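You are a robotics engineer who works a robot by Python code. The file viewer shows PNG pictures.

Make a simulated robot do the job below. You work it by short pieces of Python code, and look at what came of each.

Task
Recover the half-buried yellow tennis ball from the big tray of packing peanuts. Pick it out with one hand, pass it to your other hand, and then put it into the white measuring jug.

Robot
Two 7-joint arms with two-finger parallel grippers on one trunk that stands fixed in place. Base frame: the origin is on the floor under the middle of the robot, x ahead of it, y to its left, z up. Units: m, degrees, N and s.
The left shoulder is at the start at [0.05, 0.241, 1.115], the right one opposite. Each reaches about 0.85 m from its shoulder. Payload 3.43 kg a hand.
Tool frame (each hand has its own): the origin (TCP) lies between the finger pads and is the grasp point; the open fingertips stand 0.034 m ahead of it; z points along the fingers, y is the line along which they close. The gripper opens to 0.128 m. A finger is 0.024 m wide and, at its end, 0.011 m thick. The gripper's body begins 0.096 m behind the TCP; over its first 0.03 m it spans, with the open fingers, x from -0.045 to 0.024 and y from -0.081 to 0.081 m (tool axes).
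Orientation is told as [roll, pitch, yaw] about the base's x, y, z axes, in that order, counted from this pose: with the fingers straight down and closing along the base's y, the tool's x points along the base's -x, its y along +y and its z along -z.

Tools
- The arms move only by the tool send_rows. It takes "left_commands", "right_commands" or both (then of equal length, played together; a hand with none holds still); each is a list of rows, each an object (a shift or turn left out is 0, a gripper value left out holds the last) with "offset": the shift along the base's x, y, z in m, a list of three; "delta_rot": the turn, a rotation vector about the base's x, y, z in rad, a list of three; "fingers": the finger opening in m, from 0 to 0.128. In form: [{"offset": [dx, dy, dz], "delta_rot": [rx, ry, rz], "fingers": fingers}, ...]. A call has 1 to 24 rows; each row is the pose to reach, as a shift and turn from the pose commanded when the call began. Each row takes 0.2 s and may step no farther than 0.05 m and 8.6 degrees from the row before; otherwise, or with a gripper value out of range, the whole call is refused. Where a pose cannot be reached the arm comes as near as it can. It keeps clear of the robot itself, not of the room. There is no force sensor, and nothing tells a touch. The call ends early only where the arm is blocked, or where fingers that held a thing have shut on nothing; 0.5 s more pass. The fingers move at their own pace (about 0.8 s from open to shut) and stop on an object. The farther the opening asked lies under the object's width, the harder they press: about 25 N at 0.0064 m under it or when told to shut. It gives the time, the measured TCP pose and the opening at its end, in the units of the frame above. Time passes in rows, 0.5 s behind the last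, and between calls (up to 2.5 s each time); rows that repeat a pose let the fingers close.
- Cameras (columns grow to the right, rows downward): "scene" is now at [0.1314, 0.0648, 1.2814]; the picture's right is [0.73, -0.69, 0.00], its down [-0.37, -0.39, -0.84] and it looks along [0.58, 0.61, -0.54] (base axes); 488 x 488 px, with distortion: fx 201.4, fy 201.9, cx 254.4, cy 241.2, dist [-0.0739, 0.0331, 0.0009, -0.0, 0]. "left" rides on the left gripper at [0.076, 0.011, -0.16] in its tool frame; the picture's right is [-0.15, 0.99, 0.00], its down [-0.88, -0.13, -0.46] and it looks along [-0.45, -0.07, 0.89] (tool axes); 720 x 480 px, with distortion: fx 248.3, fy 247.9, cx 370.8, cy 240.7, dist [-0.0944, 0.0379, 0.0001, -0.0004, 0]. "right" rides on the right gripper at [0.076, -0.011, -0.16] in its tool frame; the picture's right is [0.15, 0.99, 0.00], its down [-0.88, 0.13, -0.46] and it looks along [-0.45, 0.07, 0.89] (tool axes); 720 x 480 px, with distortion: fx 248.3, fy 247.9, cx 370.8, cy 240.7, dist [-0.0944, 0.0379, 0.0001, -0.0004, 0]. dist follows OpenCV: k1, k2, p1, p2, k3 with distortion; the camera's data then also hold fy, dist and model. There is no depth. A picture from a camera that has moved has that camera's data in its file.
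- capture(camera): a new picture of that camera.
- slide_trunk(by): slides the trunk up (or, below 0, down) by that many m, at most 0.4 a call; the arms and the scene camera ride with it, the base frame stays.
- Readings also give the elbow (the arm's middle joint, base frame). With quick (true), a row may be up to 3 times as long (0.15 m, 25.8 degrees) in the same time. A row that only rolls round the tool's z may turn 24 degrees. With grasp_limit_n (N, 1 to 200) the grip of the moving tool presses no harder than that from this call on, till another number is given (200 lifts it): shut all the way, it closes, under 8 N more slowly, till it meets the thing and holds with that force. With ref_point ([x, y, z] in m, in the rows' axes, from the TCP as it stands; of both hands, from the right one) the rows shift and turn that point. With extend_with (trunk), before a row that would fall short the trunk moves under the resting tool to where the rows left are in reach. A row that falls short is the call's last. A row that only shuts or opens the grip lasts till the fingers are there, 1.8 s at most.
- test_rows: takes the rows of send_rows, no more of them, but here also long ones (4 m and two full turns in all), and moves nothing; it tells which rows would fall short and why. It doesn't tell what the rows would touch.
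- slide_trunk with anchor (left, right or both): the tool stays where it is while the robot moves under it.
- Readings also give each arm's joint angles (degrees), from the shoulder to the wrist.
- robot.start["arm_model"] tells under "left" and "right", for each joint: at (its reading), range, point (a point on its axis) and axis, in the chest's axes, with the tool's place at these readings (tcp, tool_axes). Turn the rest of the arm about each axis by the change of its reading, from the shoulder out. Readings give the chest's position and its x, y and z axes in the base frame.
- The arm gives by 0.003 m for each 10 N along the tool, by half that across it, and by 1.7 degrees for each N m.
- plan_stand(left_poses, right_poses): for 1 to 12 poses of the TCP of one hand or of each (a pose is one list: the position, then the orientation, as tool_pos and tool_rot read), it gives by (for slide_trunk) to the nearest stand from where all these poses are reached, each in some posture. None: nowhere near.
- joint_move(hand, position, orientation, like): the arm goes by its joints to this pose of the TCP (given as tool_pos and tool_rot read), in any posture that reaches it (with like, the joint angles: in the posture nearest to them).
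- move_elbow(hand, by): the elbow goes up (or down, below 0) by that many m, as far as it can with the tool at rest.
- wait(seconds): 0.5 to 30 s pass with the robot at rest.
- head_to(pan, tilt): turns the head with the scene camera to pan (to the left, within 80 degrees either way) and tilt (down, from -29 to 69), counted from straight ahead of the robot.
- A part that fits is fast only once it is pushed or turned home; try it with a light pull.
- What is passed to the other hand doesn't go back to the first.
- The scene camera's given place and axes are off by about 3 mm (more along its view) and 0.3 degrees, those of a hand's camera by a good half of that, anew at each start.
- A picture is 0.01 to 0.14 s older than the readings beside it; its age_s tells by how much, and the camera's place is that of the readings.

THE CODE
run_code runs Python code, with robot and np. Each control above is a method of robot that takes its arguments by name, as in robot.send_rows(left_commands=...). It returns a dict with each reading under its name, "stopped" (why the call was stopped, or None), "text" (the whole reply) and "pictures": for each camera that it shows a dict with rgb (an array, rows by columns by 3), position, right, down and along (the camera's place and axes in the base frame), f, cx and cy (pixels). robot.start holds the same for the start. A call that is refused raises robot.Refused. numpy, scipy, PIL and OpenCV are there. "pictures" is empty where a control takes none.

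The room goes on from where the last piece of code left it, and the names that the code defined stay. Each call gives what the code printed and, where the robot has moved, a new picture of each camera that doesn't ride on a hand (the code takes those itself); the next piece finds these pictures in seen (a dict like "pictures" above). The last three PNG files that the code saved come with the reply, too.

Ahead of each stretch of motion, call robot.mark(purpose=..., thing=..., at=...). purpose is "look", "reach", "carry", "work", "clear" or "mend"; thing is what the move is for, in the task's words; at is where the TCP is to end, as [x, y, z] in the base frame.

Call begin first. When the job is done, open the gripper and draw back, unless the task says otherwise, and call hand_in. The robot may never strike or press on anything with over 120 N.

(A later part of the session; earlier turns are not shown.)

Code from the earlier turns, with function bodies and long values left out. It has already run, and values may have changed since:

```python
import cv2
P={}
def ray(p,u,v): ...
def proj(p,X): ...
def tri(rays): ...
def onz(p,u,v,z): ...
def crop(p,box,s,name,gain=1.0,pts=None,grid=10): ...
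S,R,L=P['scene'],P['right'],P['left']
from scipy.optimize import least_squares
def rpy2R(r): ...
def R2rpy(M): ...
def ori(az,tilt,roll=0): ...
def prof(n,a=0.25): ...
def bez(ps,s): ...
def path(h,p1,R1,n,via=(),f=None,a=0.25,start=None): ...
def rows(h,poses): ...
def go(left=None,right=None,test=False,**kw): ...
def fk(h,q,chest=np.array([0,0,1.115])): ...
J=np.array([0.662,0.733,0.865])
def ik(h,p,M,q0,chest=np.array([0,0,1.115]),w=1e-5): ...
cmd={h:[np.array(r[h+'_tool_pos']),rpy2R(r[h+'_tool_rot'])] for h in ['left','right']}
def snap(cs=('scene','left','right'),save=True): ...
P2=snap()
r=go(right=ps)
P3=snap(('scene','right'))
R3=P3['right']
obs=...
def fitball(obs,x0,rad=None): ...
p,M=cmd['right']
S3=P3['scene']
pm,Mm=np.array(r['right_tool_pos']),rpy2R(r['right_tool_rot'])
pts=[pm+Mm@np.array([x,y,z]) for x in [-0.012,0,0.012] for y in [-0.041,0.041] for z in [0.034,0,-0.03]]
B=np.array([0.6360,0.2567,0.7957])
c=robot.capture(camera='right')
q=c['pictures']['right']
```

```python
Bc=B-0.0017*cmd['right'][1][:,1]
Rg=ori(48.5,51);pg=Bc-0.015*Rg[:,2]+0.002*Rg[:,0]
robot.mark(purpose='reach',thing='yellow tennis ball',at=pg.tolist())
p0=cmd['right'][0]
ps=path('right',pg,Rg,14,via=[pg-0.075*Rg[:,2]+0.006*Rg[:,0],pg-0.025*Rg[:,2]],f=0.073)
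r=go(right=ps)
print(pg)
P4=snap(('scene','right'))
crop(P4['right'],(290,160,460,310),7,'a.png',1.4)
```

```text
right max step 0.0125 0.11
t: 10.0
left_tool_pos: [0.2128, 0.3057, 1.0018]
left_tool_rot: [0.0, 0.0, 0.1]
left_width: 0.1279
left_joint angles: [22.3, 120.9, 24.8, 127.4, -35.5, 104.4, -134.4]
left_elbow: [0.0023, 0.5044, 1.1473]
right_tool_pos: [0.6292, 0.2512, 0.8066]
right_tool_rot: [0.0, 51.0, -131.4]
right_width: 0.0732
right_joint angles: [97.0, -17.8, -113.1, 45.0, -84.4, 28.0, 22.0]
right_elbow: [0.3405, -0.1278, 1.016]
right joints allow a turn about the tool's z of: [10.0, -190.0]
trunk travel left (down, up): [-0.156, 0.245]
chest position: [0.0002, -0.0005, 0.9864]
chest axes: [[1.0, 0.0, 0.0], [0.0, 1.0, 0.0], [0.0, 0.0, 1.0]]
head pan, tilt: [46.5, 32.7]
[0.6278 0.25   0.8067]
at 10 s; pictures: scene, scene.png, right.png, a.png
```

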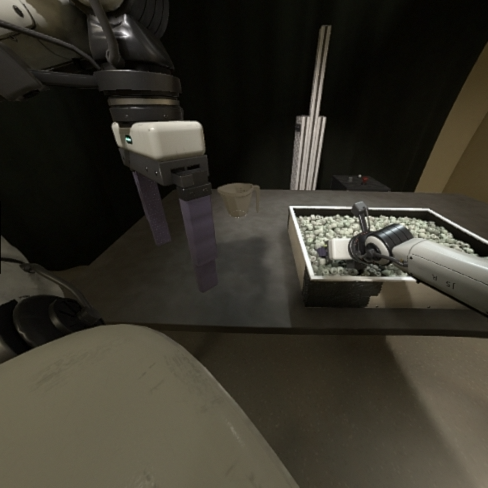

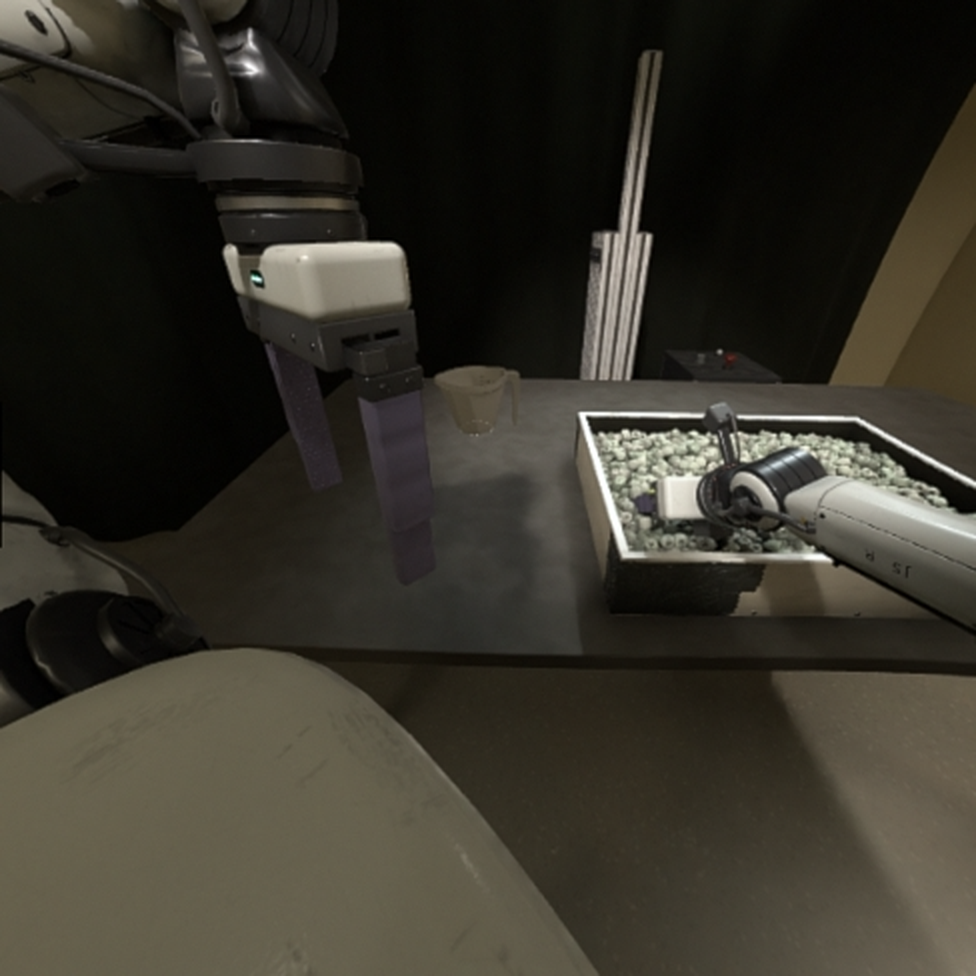

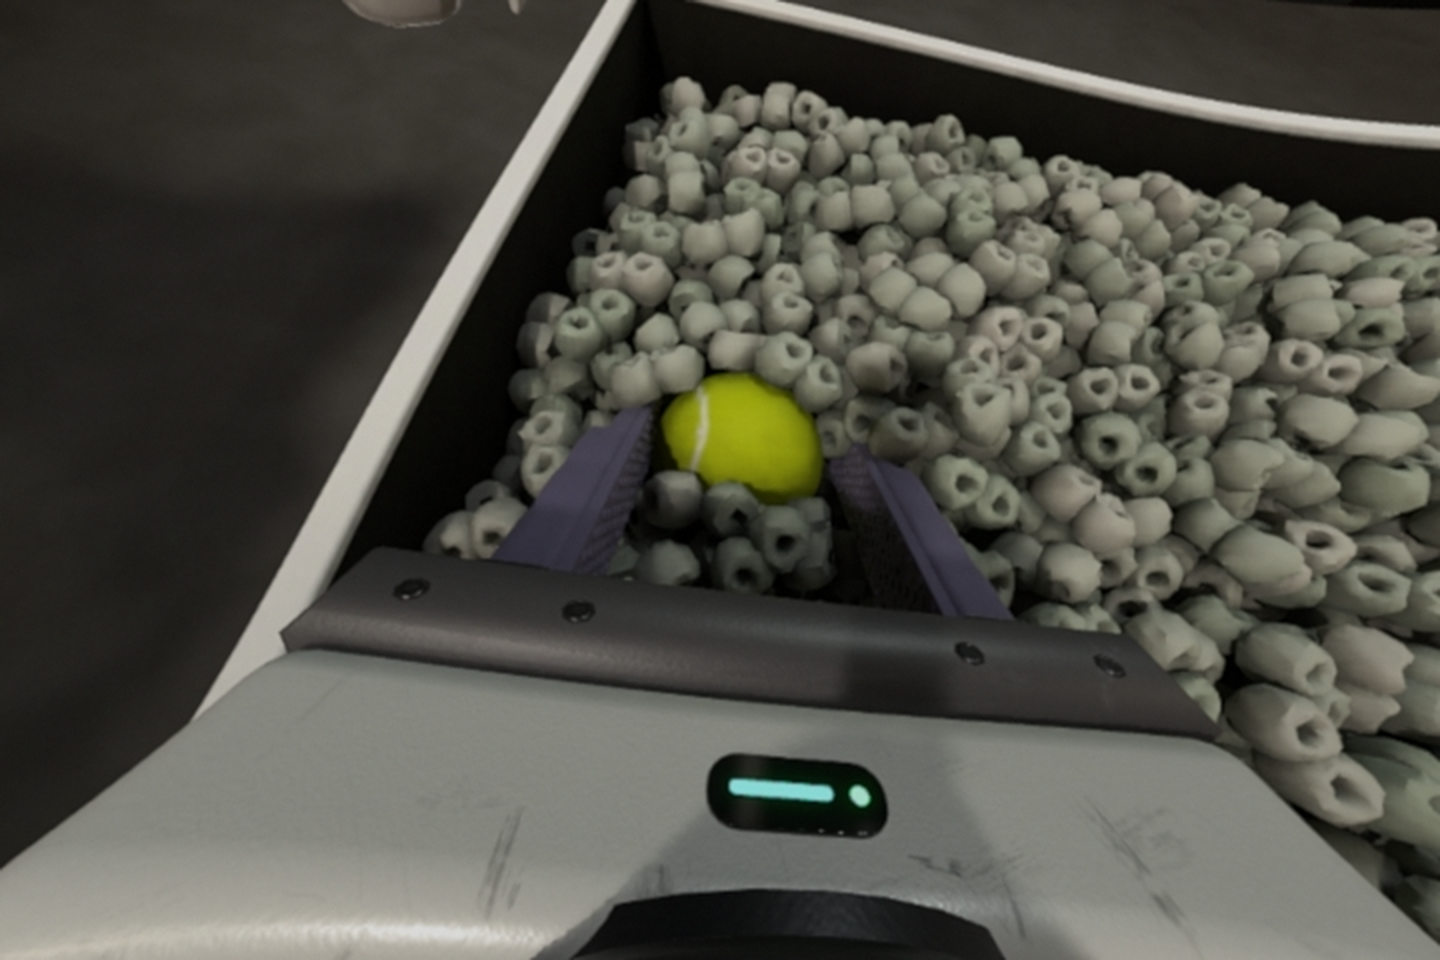

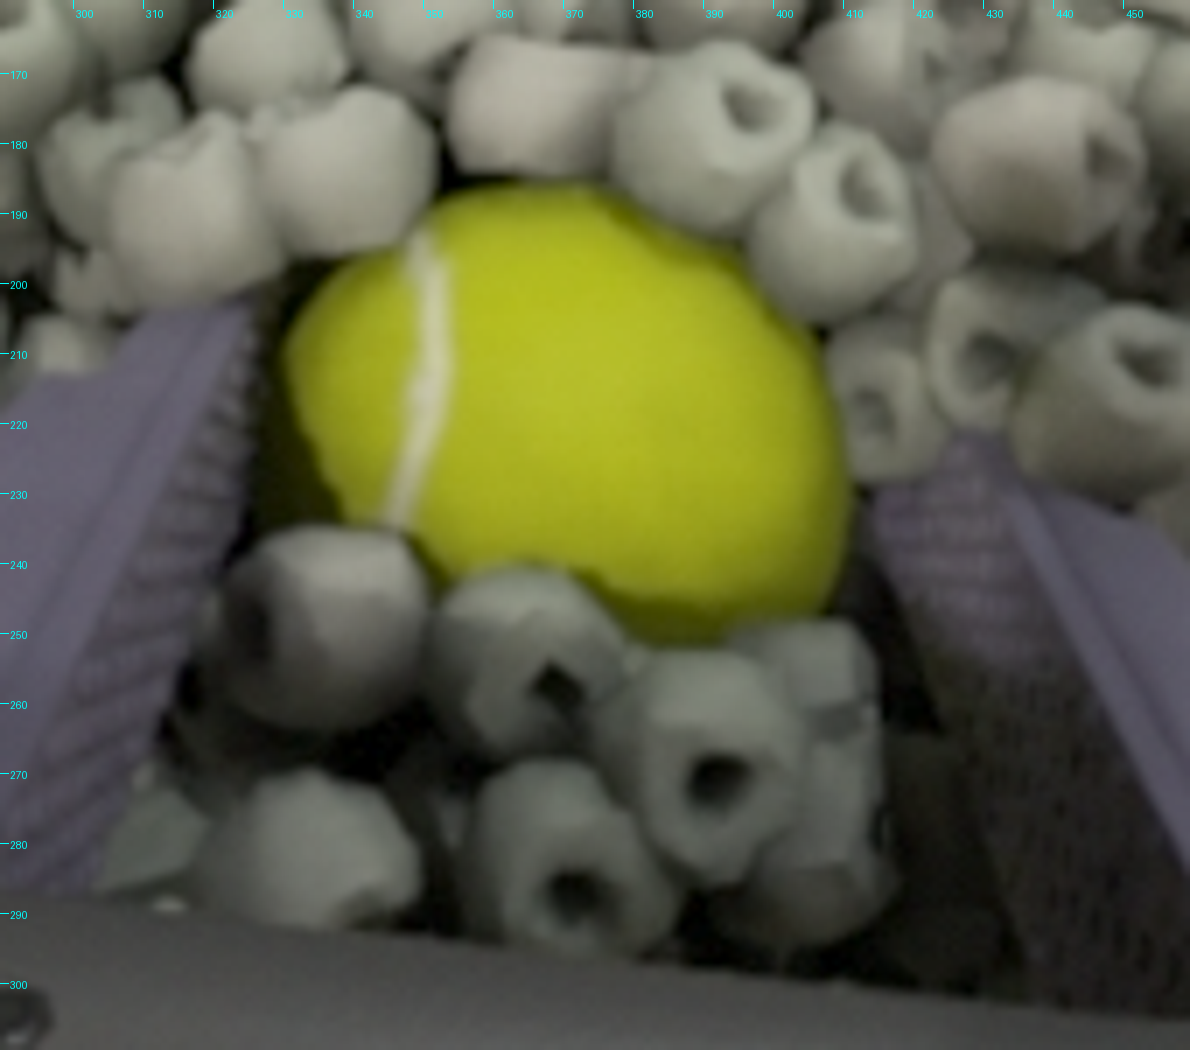

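```python
R4=P4['right']
o4=(R4,[(329.5,209),(334,202),(355,187.5),(367,185.5),(375,186.5),(407,209),(410.5,222),(411,232),(408,245)])
print(fitball([obs[0],o4],B))
p,M=cmd['right']
for rad in [0.0315,0.0325,0.0335]:
    b,e=fitball([o4],B,rad);print(rad,b,e,M.T@(b-p))
```

```text
(array([0.6365, 0.2624, 0.7891, 0.0332]), array([-3.5, -3.1, -2.4, -0.8,  0.5,  2.5,  2.9,  2.6,  2.2,  0.9,  0.3,
       -0.5, -0.7, -1.2, -0.9, -0.3]))
0.0315 [0.6296 0.2581 0.8021] [ 0.   0.   0.   0.1 -0.4  0.5 -0.2 -0.1 -0. ] [ 0.001  -0.004   0.0085]
0.0325 [0.6316 0.2598 0.7969] [ 0.   0.   0.   0.1 -0.4  0.5 -0.2 -0.1 -0. ] [-0.0014 -0.0037  0.0138]
0.0335 [0.6335 0.2616 0.7918] [ 0.   0.   0.   0.1 -0.4  0.5 -0.2 -0.1 -0. ] [-0.0038 -0.0034  0.0191]
at 10 s; pictures: none, as the robot has not moved
```

```python
p,M=cmd['right']
r=go(right=[(p,M,0.0)],grasp_limit_n=18)
P5=snap(('right',),save=False)
crop(P5['right'],(290,160,460,310),7,'a.png',1.4)
```

```text
right max step 0 0
t: 14.0
left_tool_pos: [0.2128, 0.3057, 1.0017]
left_tool_rot: [0.0, 0.0, 0.1]
left_width: 0.1279
left_joint angles: [22.3, 120.9, 24.8, 127.4, -35.5, 104.4, -134.4]
left_elbow: [0.0023, 0.5044, 1.1473]
right_tool_pos: [0.6285, 0.2522, 0.8065]
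right_tool_rot: [0.0, 51.0, -131.3]
right_width: 0.0581
right_joint angles: [96.8, -18.0, -112.9, 44.6, -84.3, 28.1, 21.5]
right_elbow: [0.3376, -0.127, 1.0092]
right joints allow a turn about the tool's z of: [10.0, -190.0]
trunk travel left (down, up): [-0.156, 0.245]
chest position: [0.0002, -0.0005, 0.9864]
chest axes: [[1.0, 0.0, 0.0], [0.0, 1.0, 0.0], [0.0, 0.0, 1.0]]
head pan, tilt: [46.5, 32.7]
at 14 s; pictures: scene, a.png
```

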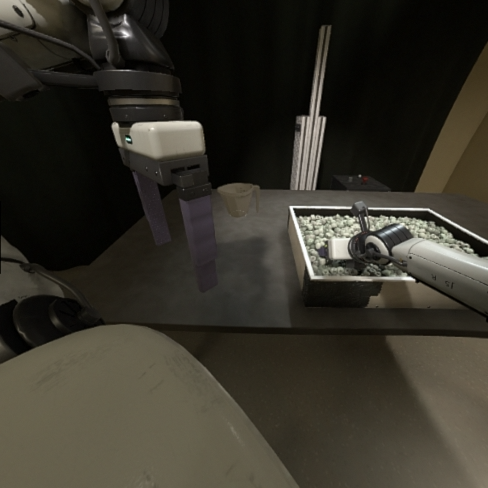

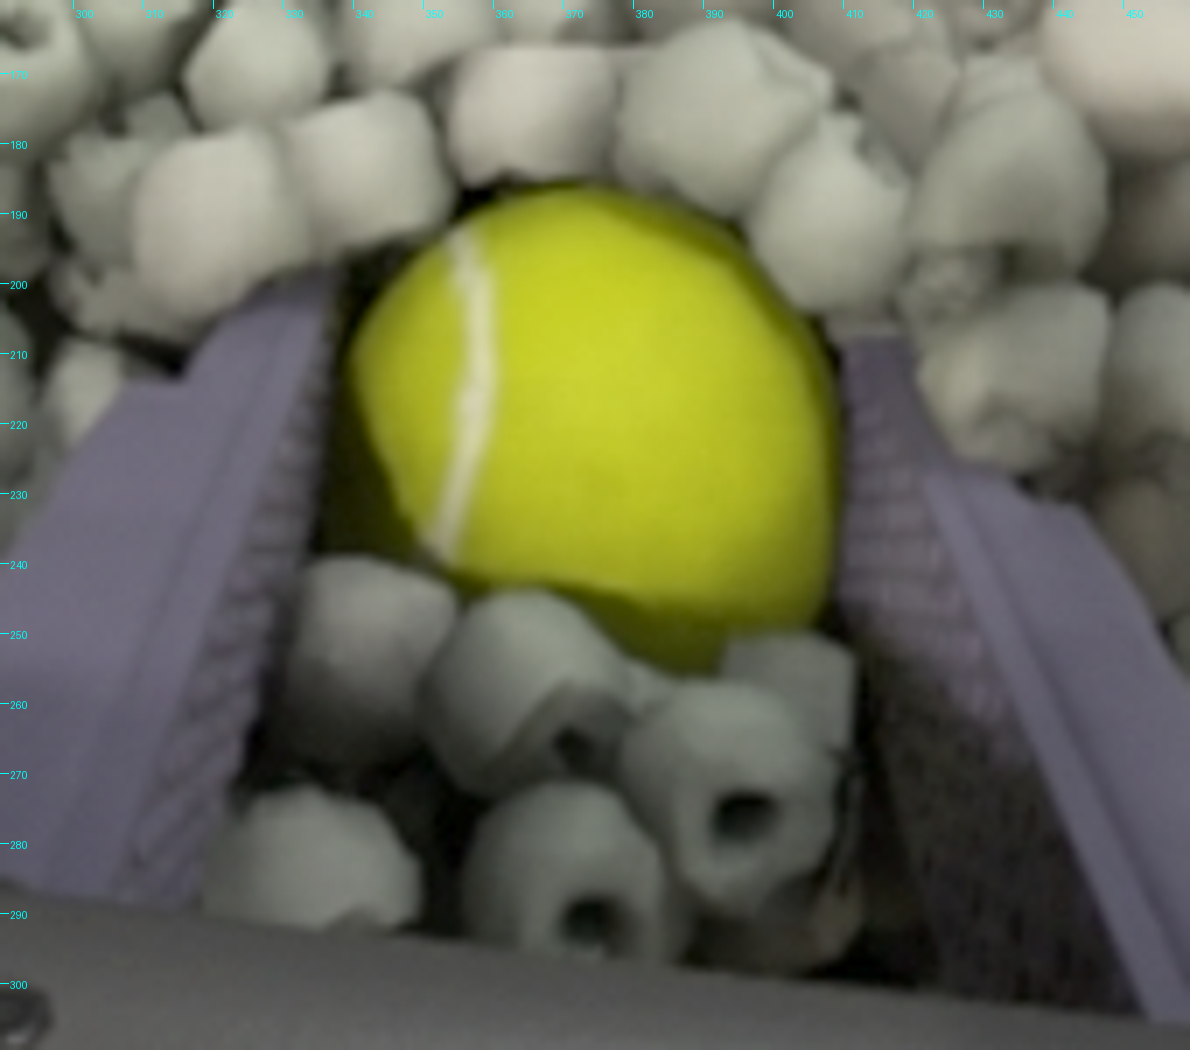

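```python
p,M=cmd['right']
p1=p+np.array([-0.012,-0.022,0.10])
robot.mark(purpose='carry',thing='yellow tennis ball',at=p1.tolist())
r=go(right=path('right',p1,M,12,via=[p+[-0.002,-0.002,0.04]]))
P6=snap(('scene','right'))
crop(P6['scene'],(290,170,410,290),8,'a.png',1.2)
```

```text
right max step 0.013 0
t: 16.7
left_tool_pos: [0.2129, 0.3058, 1.0017]
left_tool_rot: [0.0, 0.0, 0.1]
left_width: 0.1279
left_joint angles: [22.3, 120.9, 24.8, 127.4, -35.5, 104.4, -134.4]
left_elbow: [0.0023, 0.5044, 1.1473]
right_tool_pos: [0.6163, 0.2303, 0.9061]
right_tool_rot: [0.0, 51.0, -131.4]
right_width: 0.0482
right_joint angles: [108.4, -11.3, -107.1, 54.5, -81.0, 35.6, 22.9]
right_elbow: [0.3374, -0.1586, 1.0731]
right joints allow a turn about the tool's z of: [150.0, -190.0]
trunk travel left (down, up): [-0.156, 0.245]
chest position: [0.0002, -0.0005, 0.9864]
chest axes: [[1.0, 0.0, 0.0], [0.0, 1.0, 0.0], [0.0, 0.0, 1.0]]
head pan, tilt: [46.5, 32.7]
at 17 s; pictures: scene, scene.png, right.png, a.png
```

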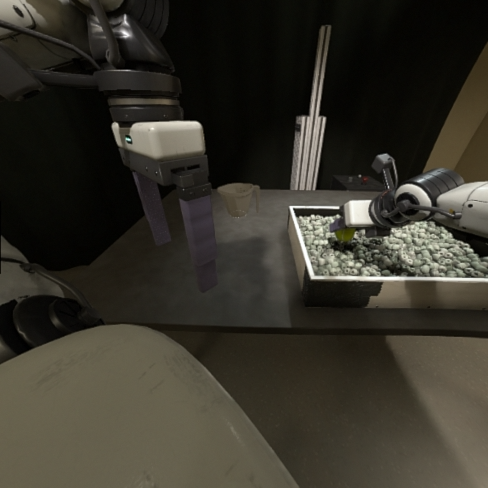

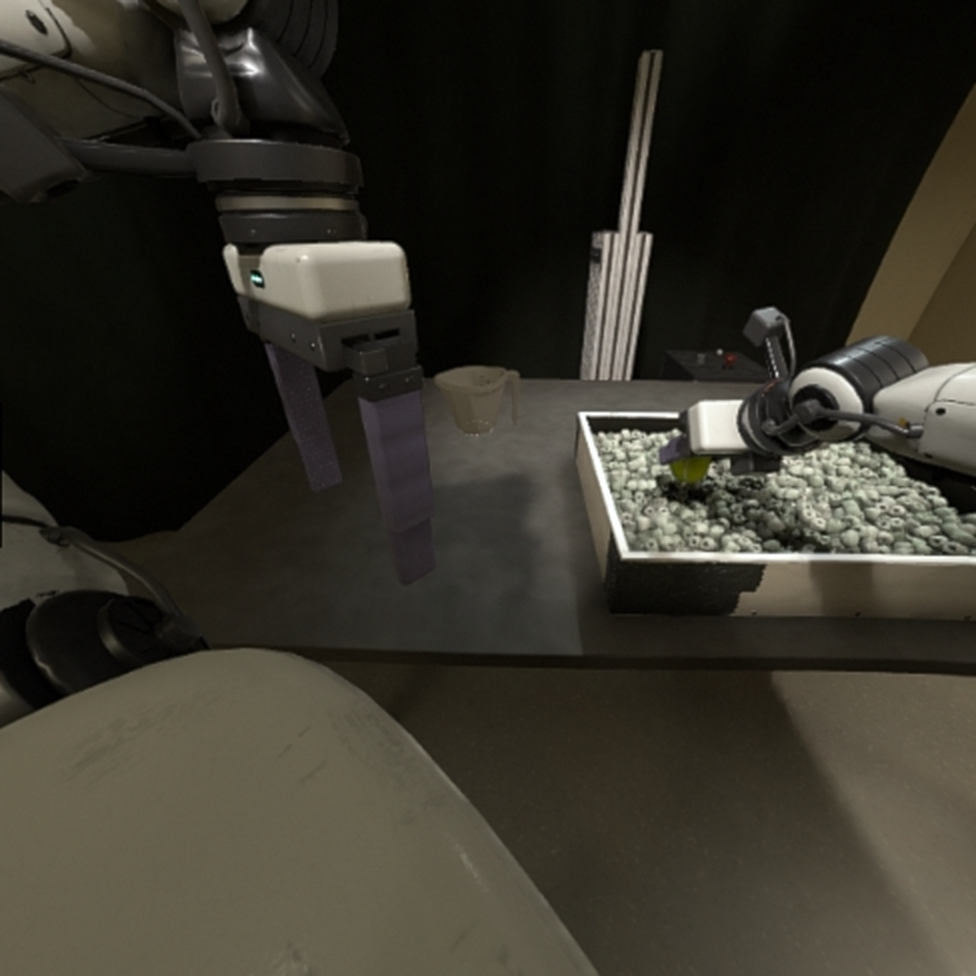

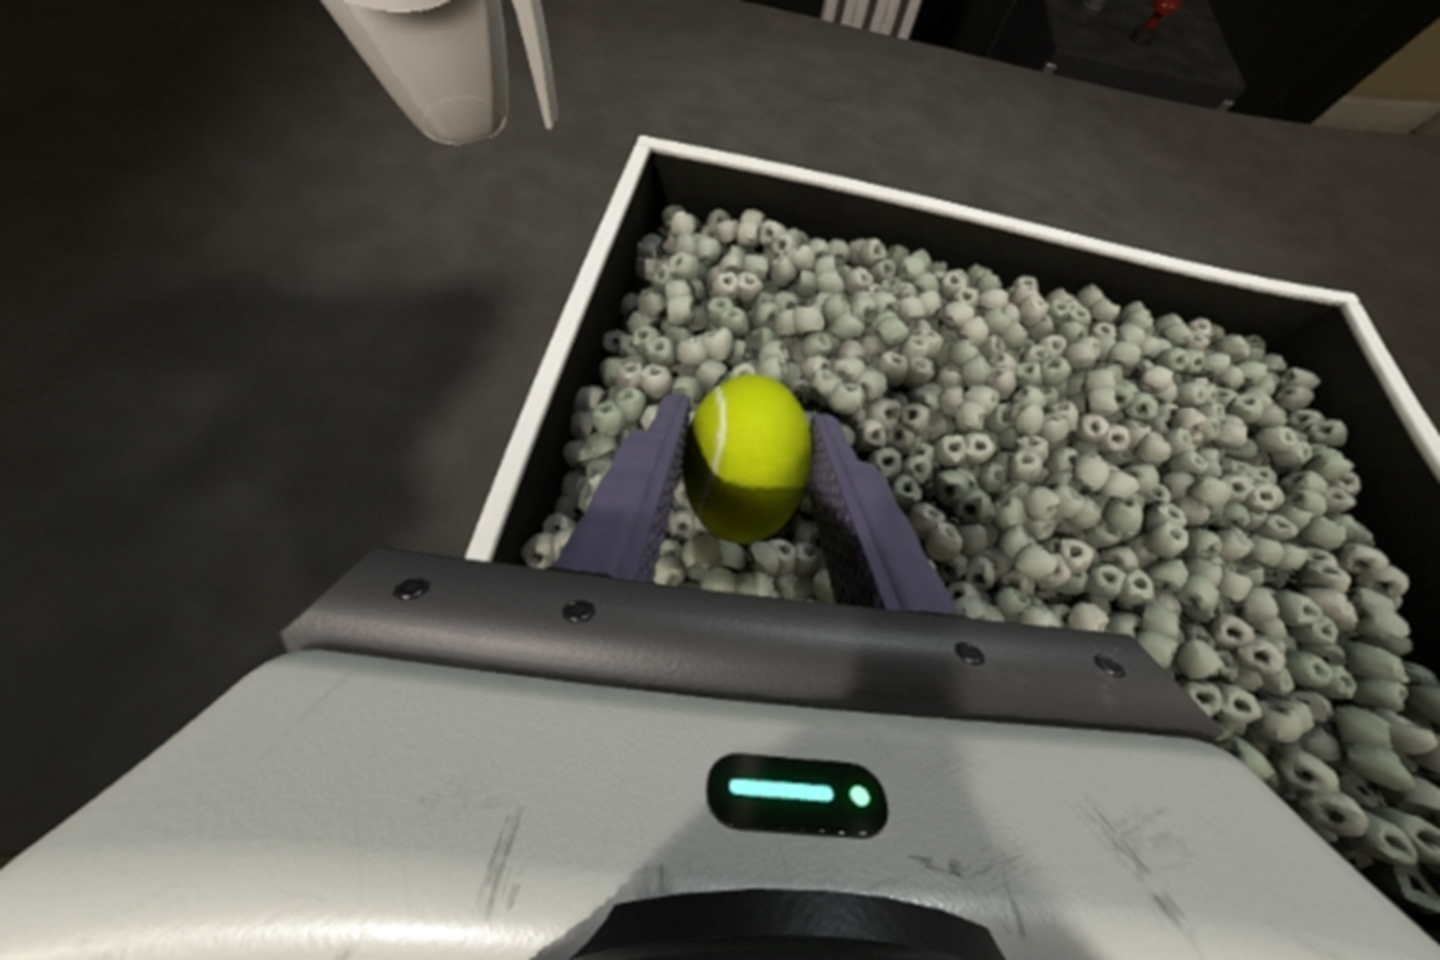

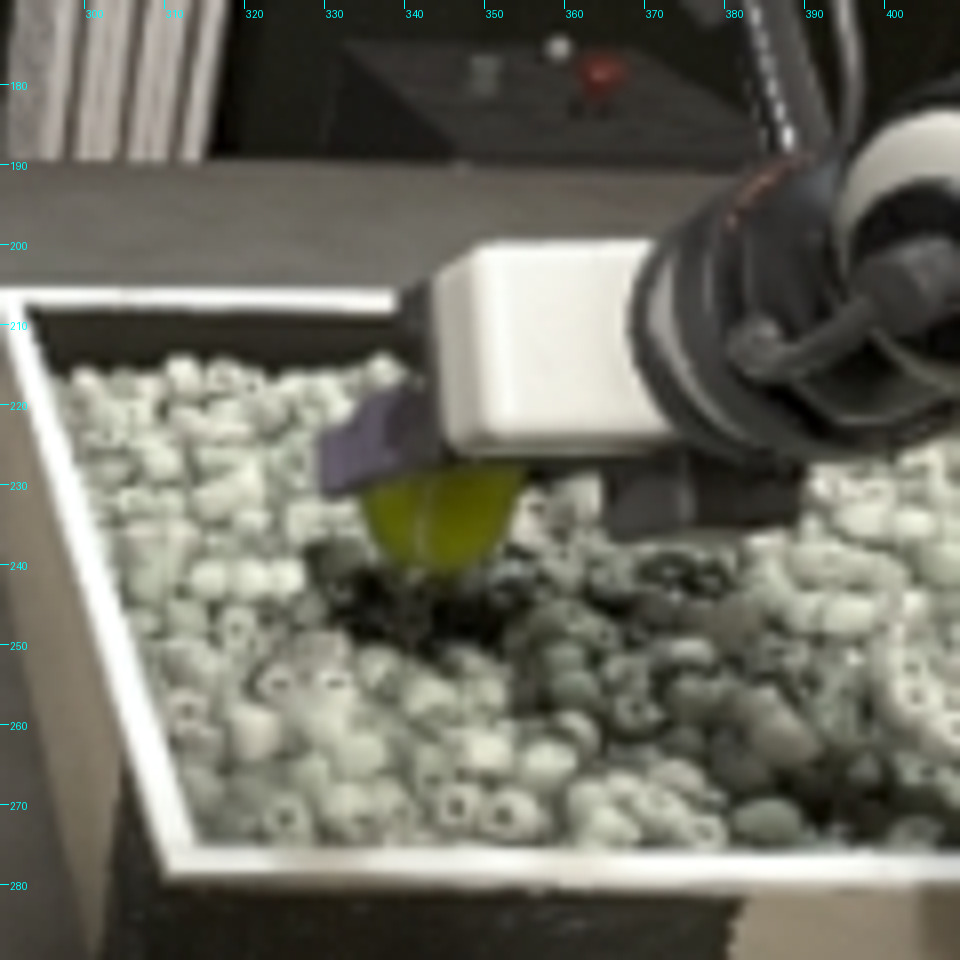

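```python
def ymask(p):
    a=cv2.GaussianBlur(p['rgb'].astype(np.float32),(3,3),0.6)
    m=((a[...,1]-a[...,2])>0.45*a[...,1])&(a[...,1]>14)&(a[...,0]>0.6*a[...,1])&(a[...,0]<1.12*a[...,1])
    m=cv2.morphologyEx(m.astype(np.uint8),cv2.MORPH_OPEN,np.ones((3,3),np.uint8))
    m=cv2.morphologyEx(m,cv2.MORPH_CLOSE,np.ones((7,7),np.uint8))
    return m
def outline(p,X):
    m=ymask(p);uv=proj(p,X)[0]
    cs,_=cv2.findContours(m,cv2.RETR_EXTERNAL,cv2.CHAIN_APPROX_NONE)
    cs=[c for c in cs if len(c)>25]
    c=min(cs,key=lambda c:np.linalg.norm(c[:,0].mean(0)-uv))
    return cv2.convexHull(c)[:,0].astype(float)
P7=snap(('scene','right'),save=False)
p,M=cmd['right']
for Q in (P6,P7):
    ol=outline(Q['right'],p+0.015*M[:,2]);print(cv2.fitEllipse(ol.astype(np.float32)))
def fitell(obs,c0,M):
    rs=[(ray(q,*uv),q['f'],w) for q,l,w in obs for uv in l]
    def f(x):
        s=np.array([x[3],x[4],x[3]]);out=[]
        for (o,d),ff,w in rs:
            oo=M.T@(o-x[:3])/s;dd=M.T@d/s;dd/=np.linalg.norm(dd)
            out.append(w*(np.linalg.norm(np.cross(oo,dd))-1)*0.03/np.linalg.norm(x[:3]-o)*ff)
        return out
    s=least_squares(f,np.r_[c0,0.033,0.026]);return s.x,np.std(s.fun)
x,e=fitell([(P7['right'],ol,1),(P7['scene'],[(334.5,231),(337,238),(343,241.5),(349,239.5),(353,234),(355,228)],2)],p+0.015*M[:,2],M)
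print(x,e,M.T@(x[:3]-p))
crop(P7['right'],(290,160,460,310),7,'a.png',1.4,pts=ol)
```

```text
((373.74578857421875, 228.69566345214844), (65.10627746582031, 87.27210998535156), 5.676427841186523)
((373.97271728515625, 228.5478057861328), (64.93944549560547, 87.31230926513672), 5.817861080169678)
[0.6256 0.2384 0.8945 0.0336 0.0248] 0.8390289865236242 [-0.0005  0.0004  0.0187]
at 17 s; pictures: a.png
```

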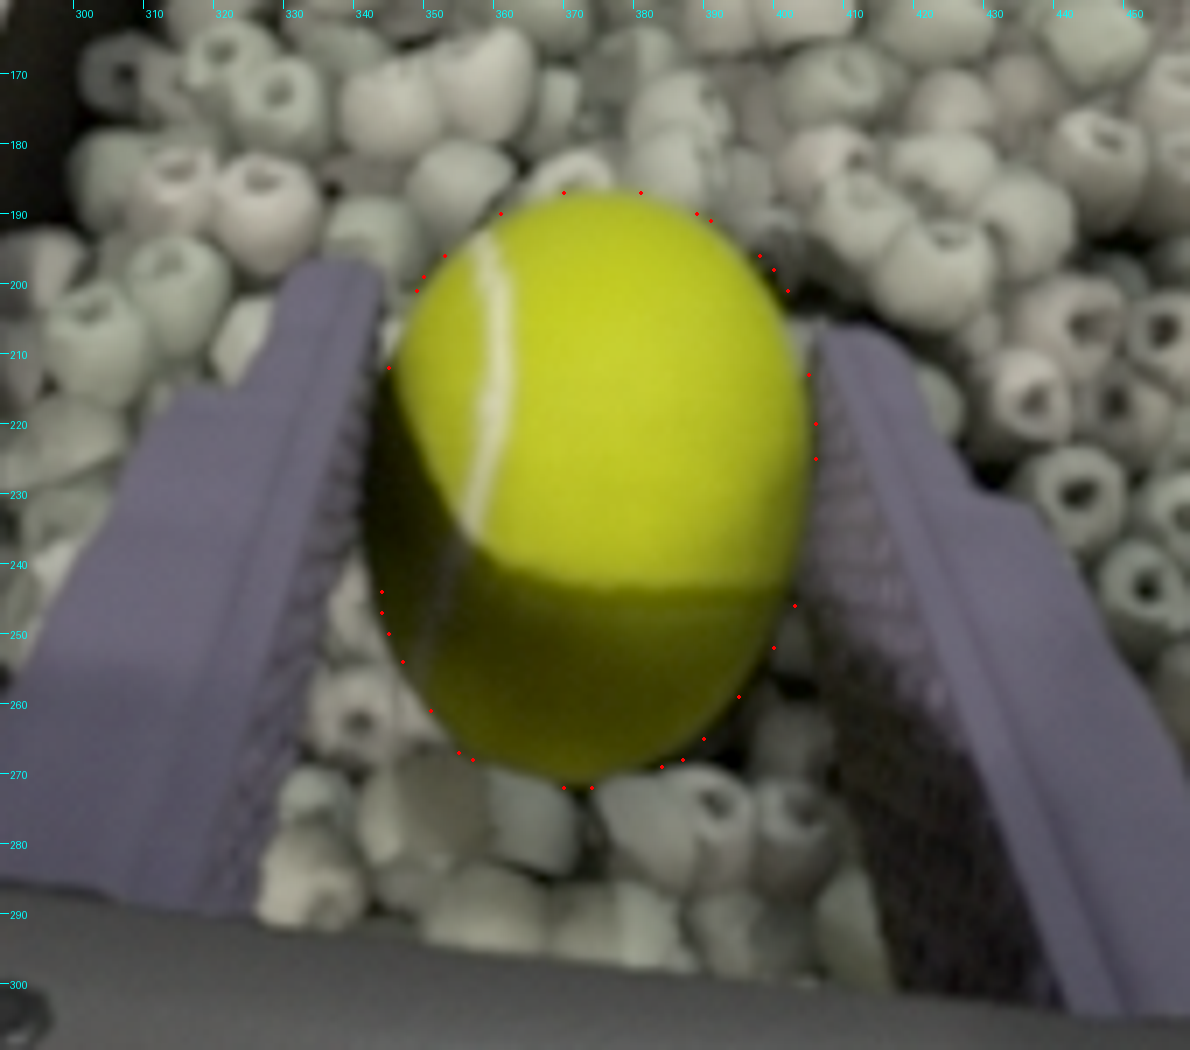

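```python
H=np.array([0.595,0.23,0.98])
zR=ori(80,76)[:,2];zL=ori(-42,76)[:,2]
nrm=np.cross(zL,zR);nrm/=np.linalg.norm(nrm)
RR=np.stack([nrm,np.cross(zR,nrm),zR],1)
yL=-nrm;RL=np.stack([np.cross(yL,zL),yL,zL],1)
print(nrm,RL,ori(-42,76,90),np.degrees(np.arccos(zR@zL)))
pR=H-0.017*zR;pL=H-0.015*zL;preL=pL-0.095*zL
psR=path('right',pR,RR,20,via=[cmd['right'][0]+[0,0,0.05]],f=0.053)
psL=path('left',preL,RL,20,via=[preL-0.09*zL],f=(0.128,0.09))
go(left=psL,right=psR,test=True)
for t in [54,56,58]:
    Rj=ori(39,t);pj=J-0.015*Rj[:,2]
    ll=psL[1::2]+[(pL,RL,None)]+path('left',pj+[-0.03,-0.025,0.08],Rj,10,start=(pL,RL))+[(pj,Rj,None)]
    go(left=ll,test=True)
q=np.array(r['left_joint angles']);ch=np.array(r['chest position'])
for p_,M_,_ in ll:
    q,e=ik('left',p_,M_,q,ch,w=3e-5);print(q.round(0),round(e,4),fk('left',q,ch)[2][3])
```

```text
[0.4324 0.1489 0.8893] [[-0.5414 -0.4324  0.7211]
 [-0.7459 -0.1489 -0.6493]
 [ 0.3881 -0.8893 -0.2419]] [[-0.6691 -0.1798  0.7211]
 [-0.7431  0.1619 -0.6493]
 [ 0.     -0.9703 -0.2419]] 116.12805881127495
left max step 0.0275 6.7
right max step 0.0061 2.56
every row is in reach
left max step 0.095 16.45
left hand would fall short: row 18 (row 18: joint 1 at its end (1 is at the shoulder); short by 0.046 m and 254.0 degrees; another posture of the arm reaches the last pose; with extend_with the robot looks for a place from which the rows are in reach)
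left max step 0.095 16.32
left hand would fall short: row 18 (row 18: joint 1 at its end (1 is at the shoulder); short by 0.047 m and 254.0 degrees; another posture of the arm reaches the last pose; with extend_with the robot looks for a place from which the rows are in reach)
left max step 0.095 16.19
left hand would fall short: row 18 (row 18: joint 1 at its end (1 is at the shoulder); short by 0.046 m and 254.0 degrees; another posture of the arm reaches the last pose; with extend_with the robot looks for a place from which the rows are in reach)
[  21.  120.   24.  125.  -37.  104. -134.] 0.0 [0.0083 0.5047 1.1446]
[  18.  118.   21.  119.  -39.  101. -135.] 0.0 [0.0202 0.5107 1.1369]
[  13.  116.   19.  111.  -40.   95. -134.] 0.0 [0.0363 0.5173 1.127 ]
[   9.  113.   18.  104.  -39.   87. -133.] 0.0 [0.0499 0.5231 1.1157]
[   5.  110.   18.  100.  -37.   78. -130.] 0.0 [0.0596 0.5293 1.1007]
[   3.  106.   17.  100.  -36.   68. -126.] 0.0 [0.0649 0.5362 1.0808]
[   2.  102.   15.  102.  -36.   56. -121.] 0.0 [0.0667 0.5431 1.0552]
[   4.   96.   12.  107.  -40.   44. -113.] 0.0 [0.0671 0.5483 1.0255]
[   5.   92.    9.  111.  -46.   36. -105.] 0.0 [0.0686 0.5503 1.0022]
[   5.   90.    9.  112.  -49.   33. -102.] 0.0 [0.0693 0.5506 0.9938]
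[ -44.  110.   45.  106.  -24.   15. -121.] 0.0001 [0.1454 0.5261 1.0633]
[ -43.  109.   43.  107.  -25.   13. -119.] 0.0 [0.1386 0.529  1.0608]
[ -35.  106.   33.  109.  -25.    7. -113.] 0.0 [0.1203 0.5348 1.0577]
[ -20.  106.   15.  110.  -19.   -2. -109.] 0.0 [0.099  0.5377 1.0629]
[ -11.  107.    3.  110.  -10.  -10. -104.] 0.0 [0.0879 0.536  1.0749]
[ -9. 111.  -2. 107.  -0. -17. -99.] 0.0 [0.0883 0.5297 1.0937]
[-13. 117.  -3. 102.  12. -21. -93.] 0.0 [0.1009 0.5168 1.1192]
[-19. 126.  -4.  93.  29. -20. -88.] 0.0 [0.128  0.4928 1.1503]
[-29. 141. -14.  79.  54. -11. -83.] 0.0001 [0.1821 0.4407 1.184 ]
[ -34.  132.    1.   68.   88.  -23. -122.] 0.0001 [0.1834 0.4702 1.1478]
[ -37.  131.    5.   63.   94.  -26. -127.] 0.0 [0.1903 0.4722 1.1387]
[ -58.  131.   13.   49.  100.  -19. -131.] 0.0 [0.2377 0.47   1.0799]
at 17 s; pictures: scene
```

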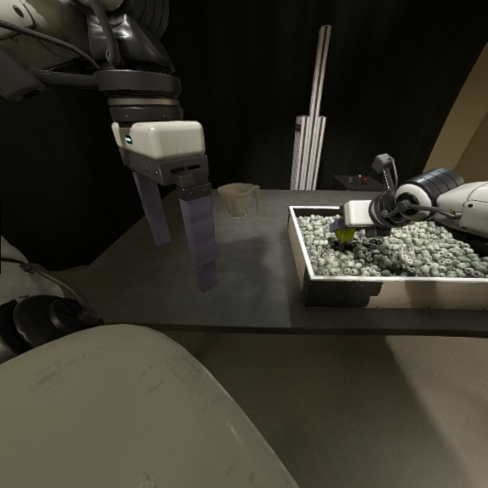

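```python
import io,contextlib
def tst(left=None,right=None):
    with contextlib.redirect_stdout(io.StringIO()):
        t=go(left=left,right=right,test=True)
    return t
def hand(H,azR,tR,azL,tL):
    zR=ori(azR,tR)[:,2];zL=ori(azL,tL)[:,2]
    nrm=np.cross(zL,zR);nrm/=np.linalg.norm(nrm)
    RR=np.stack([nrm,np.cross(zR,nrm),zR],1)
    yL=-nrm;RL=np.stack([np.cross(yL,zL),yL,zL],1)
    return RR,RL
first=True
for Hh in [(0.595,0.23,0.98),(0.57,0.17,0.98)]:
 for azL in [-30,-45,-60]:
  for tL in [50,62,76,88]:
    H=np.array(Hh);RR,RL=hand(H,80,76,azL,tL);zL=RL[:,2]
    pL=H-0.015*zL;preL=pL-0.095*zL
    psL=path('left',preL,RL,10,via=[preL-0.09*zL],f=(0.128,0.09))
    Rj=ori(39,56);pj=J-0.015*Rj[:,2]
    ll=psL+[(pL,RL,None)]+path('left',pj+[-0.03,-0.025,0.08],Rj,12,start=(pL,RL))+[(pj,Rj,None)]
    t=tst(left=ll)
    if first:print({k:v for k,v in t.items() if k!='pictures'});first=False
    print(Hh,azL,tL,t['text'][:150])
```

```text
{'stopped': None, 'text': 'left hand would fall short: row 19 (row 19: joint 1 at its end (1 is at the shoulder); short by 0.039 m and 252.0 degrees; another posture of the arm reaches the last pose; with extend_with the robot looks for a place from which the rows are in reach)', 'left hand would fall short': 'row 19 (row 19: joint 1 at its end (1 is at the shoulder); short by 0.039 m and 252.0 degrees; another posture of the arm reaches the last pose; with extend_with the robot looks for a place from which the rows are in reach)'}
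(0.595, 0.23, 0.98) -30 50 left hand would fall short: row 19 (row 19: joint 1 at its end (1 is at the shoulder); short by 0.039 m and 252.0 degrees; another posture of the arm 
(0.595, 0.23, 0.98) -30 62 left hand would fall short: row 19 (row 19: joint 1 at its end (1 is at the shoulder); short by 0.038 m and 250.0 degrees; another posture of the arm 
(0.595, 0.23, 0.98) -30 76 left hand would fall short: row 19 (row 19: joint 1 at its end (1 is at the shoulder); short by 0.039 m and 246.0 degrees; another posture of the arm 
(0.595, 0.23, 0.98) -30 88 left hand would fall short: row 19 (row 19: the arm is stretched; short by 0.037 m and 244.0 degrees; another posture of the arm reaches the last pose
(0.595, 0.23, 0.98) -45 50 left hand would fall short: row 19 (row 19: the arm is stretched; short by 0.04 m and 261.0 degrees; another posture of the arm reaches the last pose;
(0.595, 0.23, 0.98) -45 62 left hand would fall short: row 19 (row 19: joint 1 at its end (1 is at the shoulder); short by 0.039 m and 259.0 degrees; another posture of the arm 
(0.595, 0.23, 0.98) -45 76 left hand would fall short: row 19 (row 19: joint 1 at its end (1 is at the shoulder); short by 0.039 m and 256.0 degrees; another posture of the arm 
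(0.595, 0.23, 0.98) -45 88 left hand would fall short: row 19 (row 19: joint 4 at its end (1 is at the shoulder); short by 0.039 m and 254.0 degrees; another posture of the arm 
(0.595, 0.23, 0.98) -60 50 left hand would fall short: row 20 (row 20: joint 1 at its end (1 is at the shoulder); short by 0.042 m and 272.0 degrees; another posture of the arm 
(0.595, 0.23, 0.98) -60 62 left hand would fall short: row 19 (row 19: joint 1 at its end (1 is at the shoulder); short by 0.04 m and 270.0 degrees; another posture of the arm r
(0.595, 0.23, 0.98) -60 76 left hand would fall short: row 19 (row 19: joint 1 at its end (1 is at the shoulder); short by 0.04 m and 268.0 degrees; another posture of the arm r
(0.595, 0.23, 0.98) -60 88 left hand would fall short: row 17, 19 (row 17: joint 1, 7 at its end (1 is at the shoulder); short by 0.032 m and 11.0 degrees; another posture of th
(0.57, 0.17, 0.98) -30 50 left hand would fall short: row 19 (row 19: joint 1 at its end (1 is at the shoulder); short by 0.042 m and 241.0 degrees; another posture of the arm 
(0.57, 0.17, 0.98) -30 62 left hand would fall short: row 19 (row 19: joint 1 at its end (1 is at the shoulder); short by 0.042 m and 238.0 degrees; another posture of the arm 
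(0.57, 0.17, 0.98) -30 76 left hand would fall short: row 19 (row 19: joint 1 at its end (1 is at the shoulder); short by 0.041 m and 235.0 degrees; another posture of the arm 
(0.57, 0.17, 0.98) -30 88 left hand would fall short: row 19 (row 19: the arm is stretched; short by 0.039 m and 231.0 degrees; another posture of the arm reaches the last pose
(0.57, 0.17, 0.98) -45 50 left hand would fall short: row 19 (row 19: joint 1 at its end (1 is at the shoulder); short by 0.043 m and 250.0 degrees; another posture of the arm 
(0.57, 0.17, 0.98) -45 62 left hand would fall short: row 19 (row 19: joint 1 at its end (1 is at the shoulder); short by 0.043 m and 248.0 degrees; another posture of the arm 
(0.57, 0.17, 0.98) -45 76 left hand would fall short: row 19 (row 19: the arm is stretched; short by 0.042 m and 245.0 degrees; another posture of the arm reaches the last pose
(0.57, 0.17, 0.98) -45 88 left hand would fall short: row 19 (row 19: the arm is stretched; short by 0.041 m and 242.0 degrees; another posture of the arm reaches the last pose
(0.57, 0.17, 0.98) -60 50 left hand would fall short: row 20 (row 20: joint 1 at its end (1 is at the shoulder); short by 0.046 m and 265.0 degrees; another posture of the arm 
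(0.57, 0.17, 0.98) -60 62 left hand would fall short: row 19 (row 19: joint 1 at its end (1 is at the shoulder); short by 0.044 m and 258.0 degrees; another posture of the arm 
(0.57, 0.17, 0.98) -60 76 left hand would fall short: row 19 (row 19: joint 1 at its end (1 is at the shoulder); short by 0.043 m and 258.0 degrees; another posture of the arm 
(0.57, 0.17, 0.98) -60 88 left hand would fall short: row 15, 16, 17, 18, 19 (row 15: joint 1, 7 at its end (1 is at the shoulder); short by 0.028 m and 8.0 degrees; another po
at 17 s; pictures: scene
```

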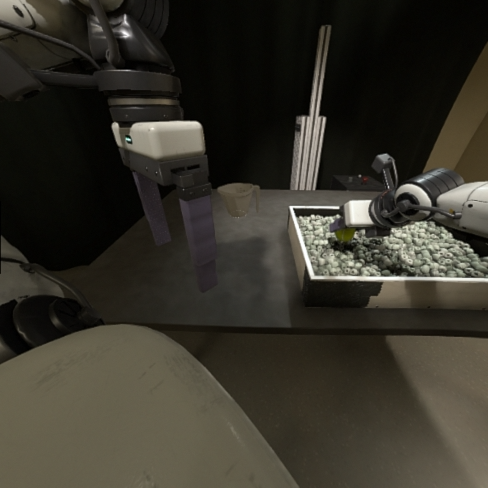

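```python
H=np.array([0.595,0.23,0.98]);RR,RL=hand(H,82,76,-38,68);zL=RL[:,2];zR=RR[:,2]
print(np.degrees(np.arccos(zL@zR)),RR,RL)
pR=H-0.017*zR;pL=H-0.015*zL;preL=pL-0.10*zL
q0=np.array(r['left_joint angles'])
for g in [[50,75,-40,110,-70,40,-80],[70,72,-60,110,-70,40,-80],[90,72,-80,110,-70,40,-80],[35,70,-30,110,-70,40,-80],[25,75,-20,110,-70,40,-80]]:
    q1,e=ik('left',preL,RL,np.array(g,float),ch);print(q1.round(1),e,fk('left',q1,ch)[2][3])
    print(np.array([fk('left',q0+(q1-q0)*s,ch)[0] for s in np.linspace(0,1,7)]).T)
    Rj=ori(39,56);pj=J-0.015*Rj[:,2]
    ll=path('left',pL,RL,4,start=(preL,RL))+path('left',pj+[-0.03,-0.025,0.08],Rj,12,start=(pL,RL))+[(pj,Rj,None)]
    q=q1
    for i,(p_,M_,_) in enumerate(ll):
        q,e=ik('left',p_,M_,q,ch,w=3e-5)
        if i%3==0 or i==len(ll)-1:print('   ',q.round(0),round(e,4),fk('left',q,ch)[2][3])
```

```text
111.05081118343318 [[ 0.5337  0.8349  0.135 ]
 [ 0.1352 -0.2418  0.9609]
 [ 0.8348 -0.4945 -0.2419]] [[-0.4259 -0.5337  0.7306]
 [-0.8099 -0.1352 -0.5708]
 [ 0.4034 -0.8348 -0.3746]]
[ 59.2  84.  -32.6 113.7 -71.7  48.3 -73.8] 9.315332241233458e-07 [0.0957 0.5478 0.979 ]
[[0.2128 0.2635 0.3156 0.3675 0.4181 0.4663 0.511 ]
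 [0.3057 0.306  0.3092 0.3129 0.3139 0.309  0.2956]
 [1.0019 1.0001 1.0028 1.0075 1.0125 1.0175 1.0231]]
    [ 60.  80. -34. 113. -76.  49. -72.] 0.0 [0.1126 0.5445 0.9698]
    [ 64.  65. -41. 107. -92.  49. -66.] 0.0 [0.185  0.5163 0.9378]
    [  57.   75.  -39.  110. -100.   39.  -45.] 0.0 [0.1346 0.5374 0.9503]
    [  50.   83.  -37.  106. -126.   38.    5.] 0.0 [0.0988 0.5468 0.9666]
    [  59.   72.  -34.   84. -137.   59.   25.] 0.0 [0.1521 0.5311 0.9445]
    [  73.   61.  -36.   60. -144.   67.   26.] 0.0 [0.2101 0.5049 0.9534]
    [  69.   55.  -37.   46. -145.   53.   23.] 0.0 [0.2313 0.4877 0.9352]
[ 77.7  85.8 -52.7 113.7 -69.4  46.  -75. ] 5.935410988886538e-07 [0.0903 0.5486 0.9901]
[[0.2128 0.2621 0.3135 0.3654 0.4166 0.4657 0.511 ]
 [0.3057 0.309  0.3149 0.3199 0.32   0.3123 0.2956]
 [1.0019 1.0002 1.0028 1.0069 1.0114 1.0165 1.0231]]
    [ 78.  83. -53. 113. -73.  45. -73.] 0.0 [0.1048 0.5464 0.9866]
    [ 77.  69. -58. 107. -87.  42. -66.] 0.0 [0.1741 0.525  0.9696]
    [ 74.  79. -59. 110. -98.  34. -43.] 0.0 [0.128  0.5411 0.9744]
    [  69.   85.  -58.  106. -126.   36.    8.] 0.0 [0.0958 0.5479 0.9805]
    [  74.   76.  -55.   84. -133.   55.   30.] 0.0 [0.1421 0.537  0.9715]
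    [  82.   65.  -54.   60. -136.   63.   31.] 0.0 [0.1971 0.5142 0.977 ]
    [  76.   59.  -55.   46. -135.   49.   29.] 0.0 [0.2231 0.4969 0.9558]
[ 97.2  86.5 -73.1 113.7 -67.9  44.6 -75.7] 4.967671845010339e-07 [0.0872 0.5489 0.997 ]
[[0.2128 0.2605 0.3114 0.3635 0.4156 0.4655 0.511 ]
 [0.3057 0.3124 0.3209 0.3262 0.3242 0.3135 0.2956]
 [1.0019 1.0003 1.0023 1.0057 1.0097 1.0152 1.0231]]
    [ 97.  84. -74. 113. -70.  43. -74.] 0.0 [0.1    0.547  0.9977]
    [ 94.  72. -78. 107. -81.  36. -67.] 0.0 [0.1657 0.5287 0.9983]
    [ 92.  80. -80. 110. -96.  30. -43.] 0.0 [0.1237 0.5424 0.9927]
    [  89.   85.  -79.  106. -126.   35.   10.] 0.0 [0.0941 0.5481 0.9894]
    [  91.   77.  -77.   84. -130.   52.   33.] 0.0 [0.1362 0.5391 0.9922]
    [  94.   67.  -75.   60. -128.   59.   36.] 0.0 [0.1876 0.5188 1.0015]
    [  86.   61.  -76.   46. -126.   45.   34.] 0.0 [0.2182 0.5018 0.9789]
[ 49.3  81.5 -20.8 113.7 -74.1  51.  -72.7] 1.4815332187817523e-06 [0.1022 0.5462 0.9663]
[[0.2128 0.2643 0.3167 0.3685 0.4188 0.4667 0.511 ]
 [0.3057 0.305  0.307  0.3097 0.3107 0.3069 0.2956]
 [1.0019 1.0001 1.0028 1.0076 1.0128 1.0179 1.0231]]
    [ 52.  77. -23. 113. -79.  52. -71.] 0.0 [0.1206 0.5415 0.9541]
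    [ 58.  62. -32. 107. -95.  54. -66.] 0.0 [0.1925 0.5083 0.9187]
    [  49.   72.  -28.  110. -102.   43.  -46.] 0.0 [0.1411 0.5324 0.9305]
    [  38.   80.  -22.  106. -126.   42.    2.] 0.0 [0.1035 0.5442 0.9481]
    [  52.   67.  -22.   84. -140.   63.   20.] 0.0 [0.1626 0.5231 0.9228]
    [  69.   57.  -26.   60. -149.   69.   22.] 0.0 [0.2199 0.4966 0.9399]
    [  66.   52.  -27.   46. -150.   55.   20.] 0.0 [0.2377 0.4803 0.9242]
[ 44.9  79.3 -14.8 113.7 -76.2  53.4 -71.9] 2.6197251215968267e-06 [0.1081 0.5443 0.9557]
[[0.2128 0.2646 0.317  0.3688 0.419  0.4667 0.511 ]
 [0.3057 0.3051 0.3068 0.3092 0.3099 0.3063 0.2956]
 [1.0019 1.0001 1.0028 1.0076 1.0128 1.0179 1.0231]]
    [ 48.  75. -18. 113. -81.  55. -70.] 0.0 [0.1265 0.5387 0.9434]
    [ 56.  60. -29. 107. -96.  56. -66.] 0.0 [0.1967 0.5033 0.9089]
    [  45.   69.  -23.  110. -103.   46.  -47.] 0.0 [0.1459 0.528  0.9175]
    [  32.   75.  -12.  106. -127.   45.   -2.] 0.0 [0.1105 0.5393 0.9258]
    [  49.   63.  -15.   84. -143.   65.   17.] 0.0 [0.1713 0.5157 0.9079]
    [  67.   55.  -20.   60. -153.   71.   20.] 0.0 [0.2266 0.4905 0.9322]
    [  65.   50.  -21.   46. -154.   56.   18.] 0.0 [0.2421 0.4752 0.9182]
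at 17 s; pictures: none, as the robot has not moved
```

```python
robot.mark(purpose='carry',thing='yellow tennis ball',at=pR.tolist())
r=go(right=path('right',pR,RR,10,via=[cmd['right'][0]+[0,0,0.05]],f=0.053))
assert r['stopped'] is None and 0.045<r['right_width']<0.064
ol=outline(robot.capture(camera='right')['pictures']['right'],H);print(cv2.fitEllipse(ol.astype(np.float32)))
assert np.linalg.norm(ol.mean(0)-[374,228])<20
robot.mark(purpose='reach',thing='yellow tennis ball',at=preL.tolist())
r=robot.joint_move(hand='left',position=preL.tolist(),orientation=R2rpy(RL).tolist(),like=[68,85,-42,113.7,-70.5,47,-74.5]);print(r['text'])
cmd['left']=[preL.copy(),RL.copy()]
P8=snap()
```

```text
right max step 0.0118 5.51
t: 19.1
left_tool_pos: [0.2129, 0.3058, 1.0017]
left_tool_rot: [0.0, 0.0, 0.1]
left_width: 0.1279
left_joint angles: [22.3, 120.9, 24.8, 127.4, -35.5, 104.4, -134.4]
left_elbow: [0.0023, 0.5044, 1.1473]
right_tool_pos: [0.5948, 0.2152, 0.9853]
right_tool_rot: [-63.8, 56.4, -165.8]
right_width: 0.0524
right_joint angles: [87.5, 0.6, -71.4, 53.1, -53.8, 41.3, -19.2]
right_elbow: [0.3597, -0.227, 0.9783]
right joints allow a turn about the tool's z of: [230.0, -150.0]
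trunk travel left (down, up): [-0.156, 0.245]
chest position: [0.0002, -0.0005, 0.9864]
chest axes: [[1.0, 0.0, 0.0], [0.0, 1.0, -0.0001], [0.0, 0.0001, 1.0]]
head pan, tilt: [46.5, 32.7]
((417.8604431152344, 298.12225341796875), (8.641820907592773, 10.622241020202637), 172.04397583007812)
Traceback (most recent call last):
  File "code21", line 6, in <module>
    assert np.linalg.norm(ol.mean(0)-[374,228])<20
           ^^^^^^^^^^^^^^^^^^^^^^^^^^^^^^^^^^^^^^^
AssertionError
at 19 s; pictures: scene
```

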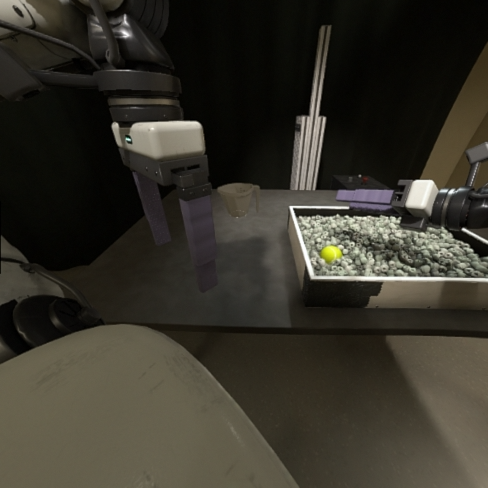

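```python
P8=snap(('scene','right'))
crop(P8['scene'],(295,220,375,290),12,'a.png',1.0)
```

```text
at 20 s; pictures: scene.png, right.png, a.png
```

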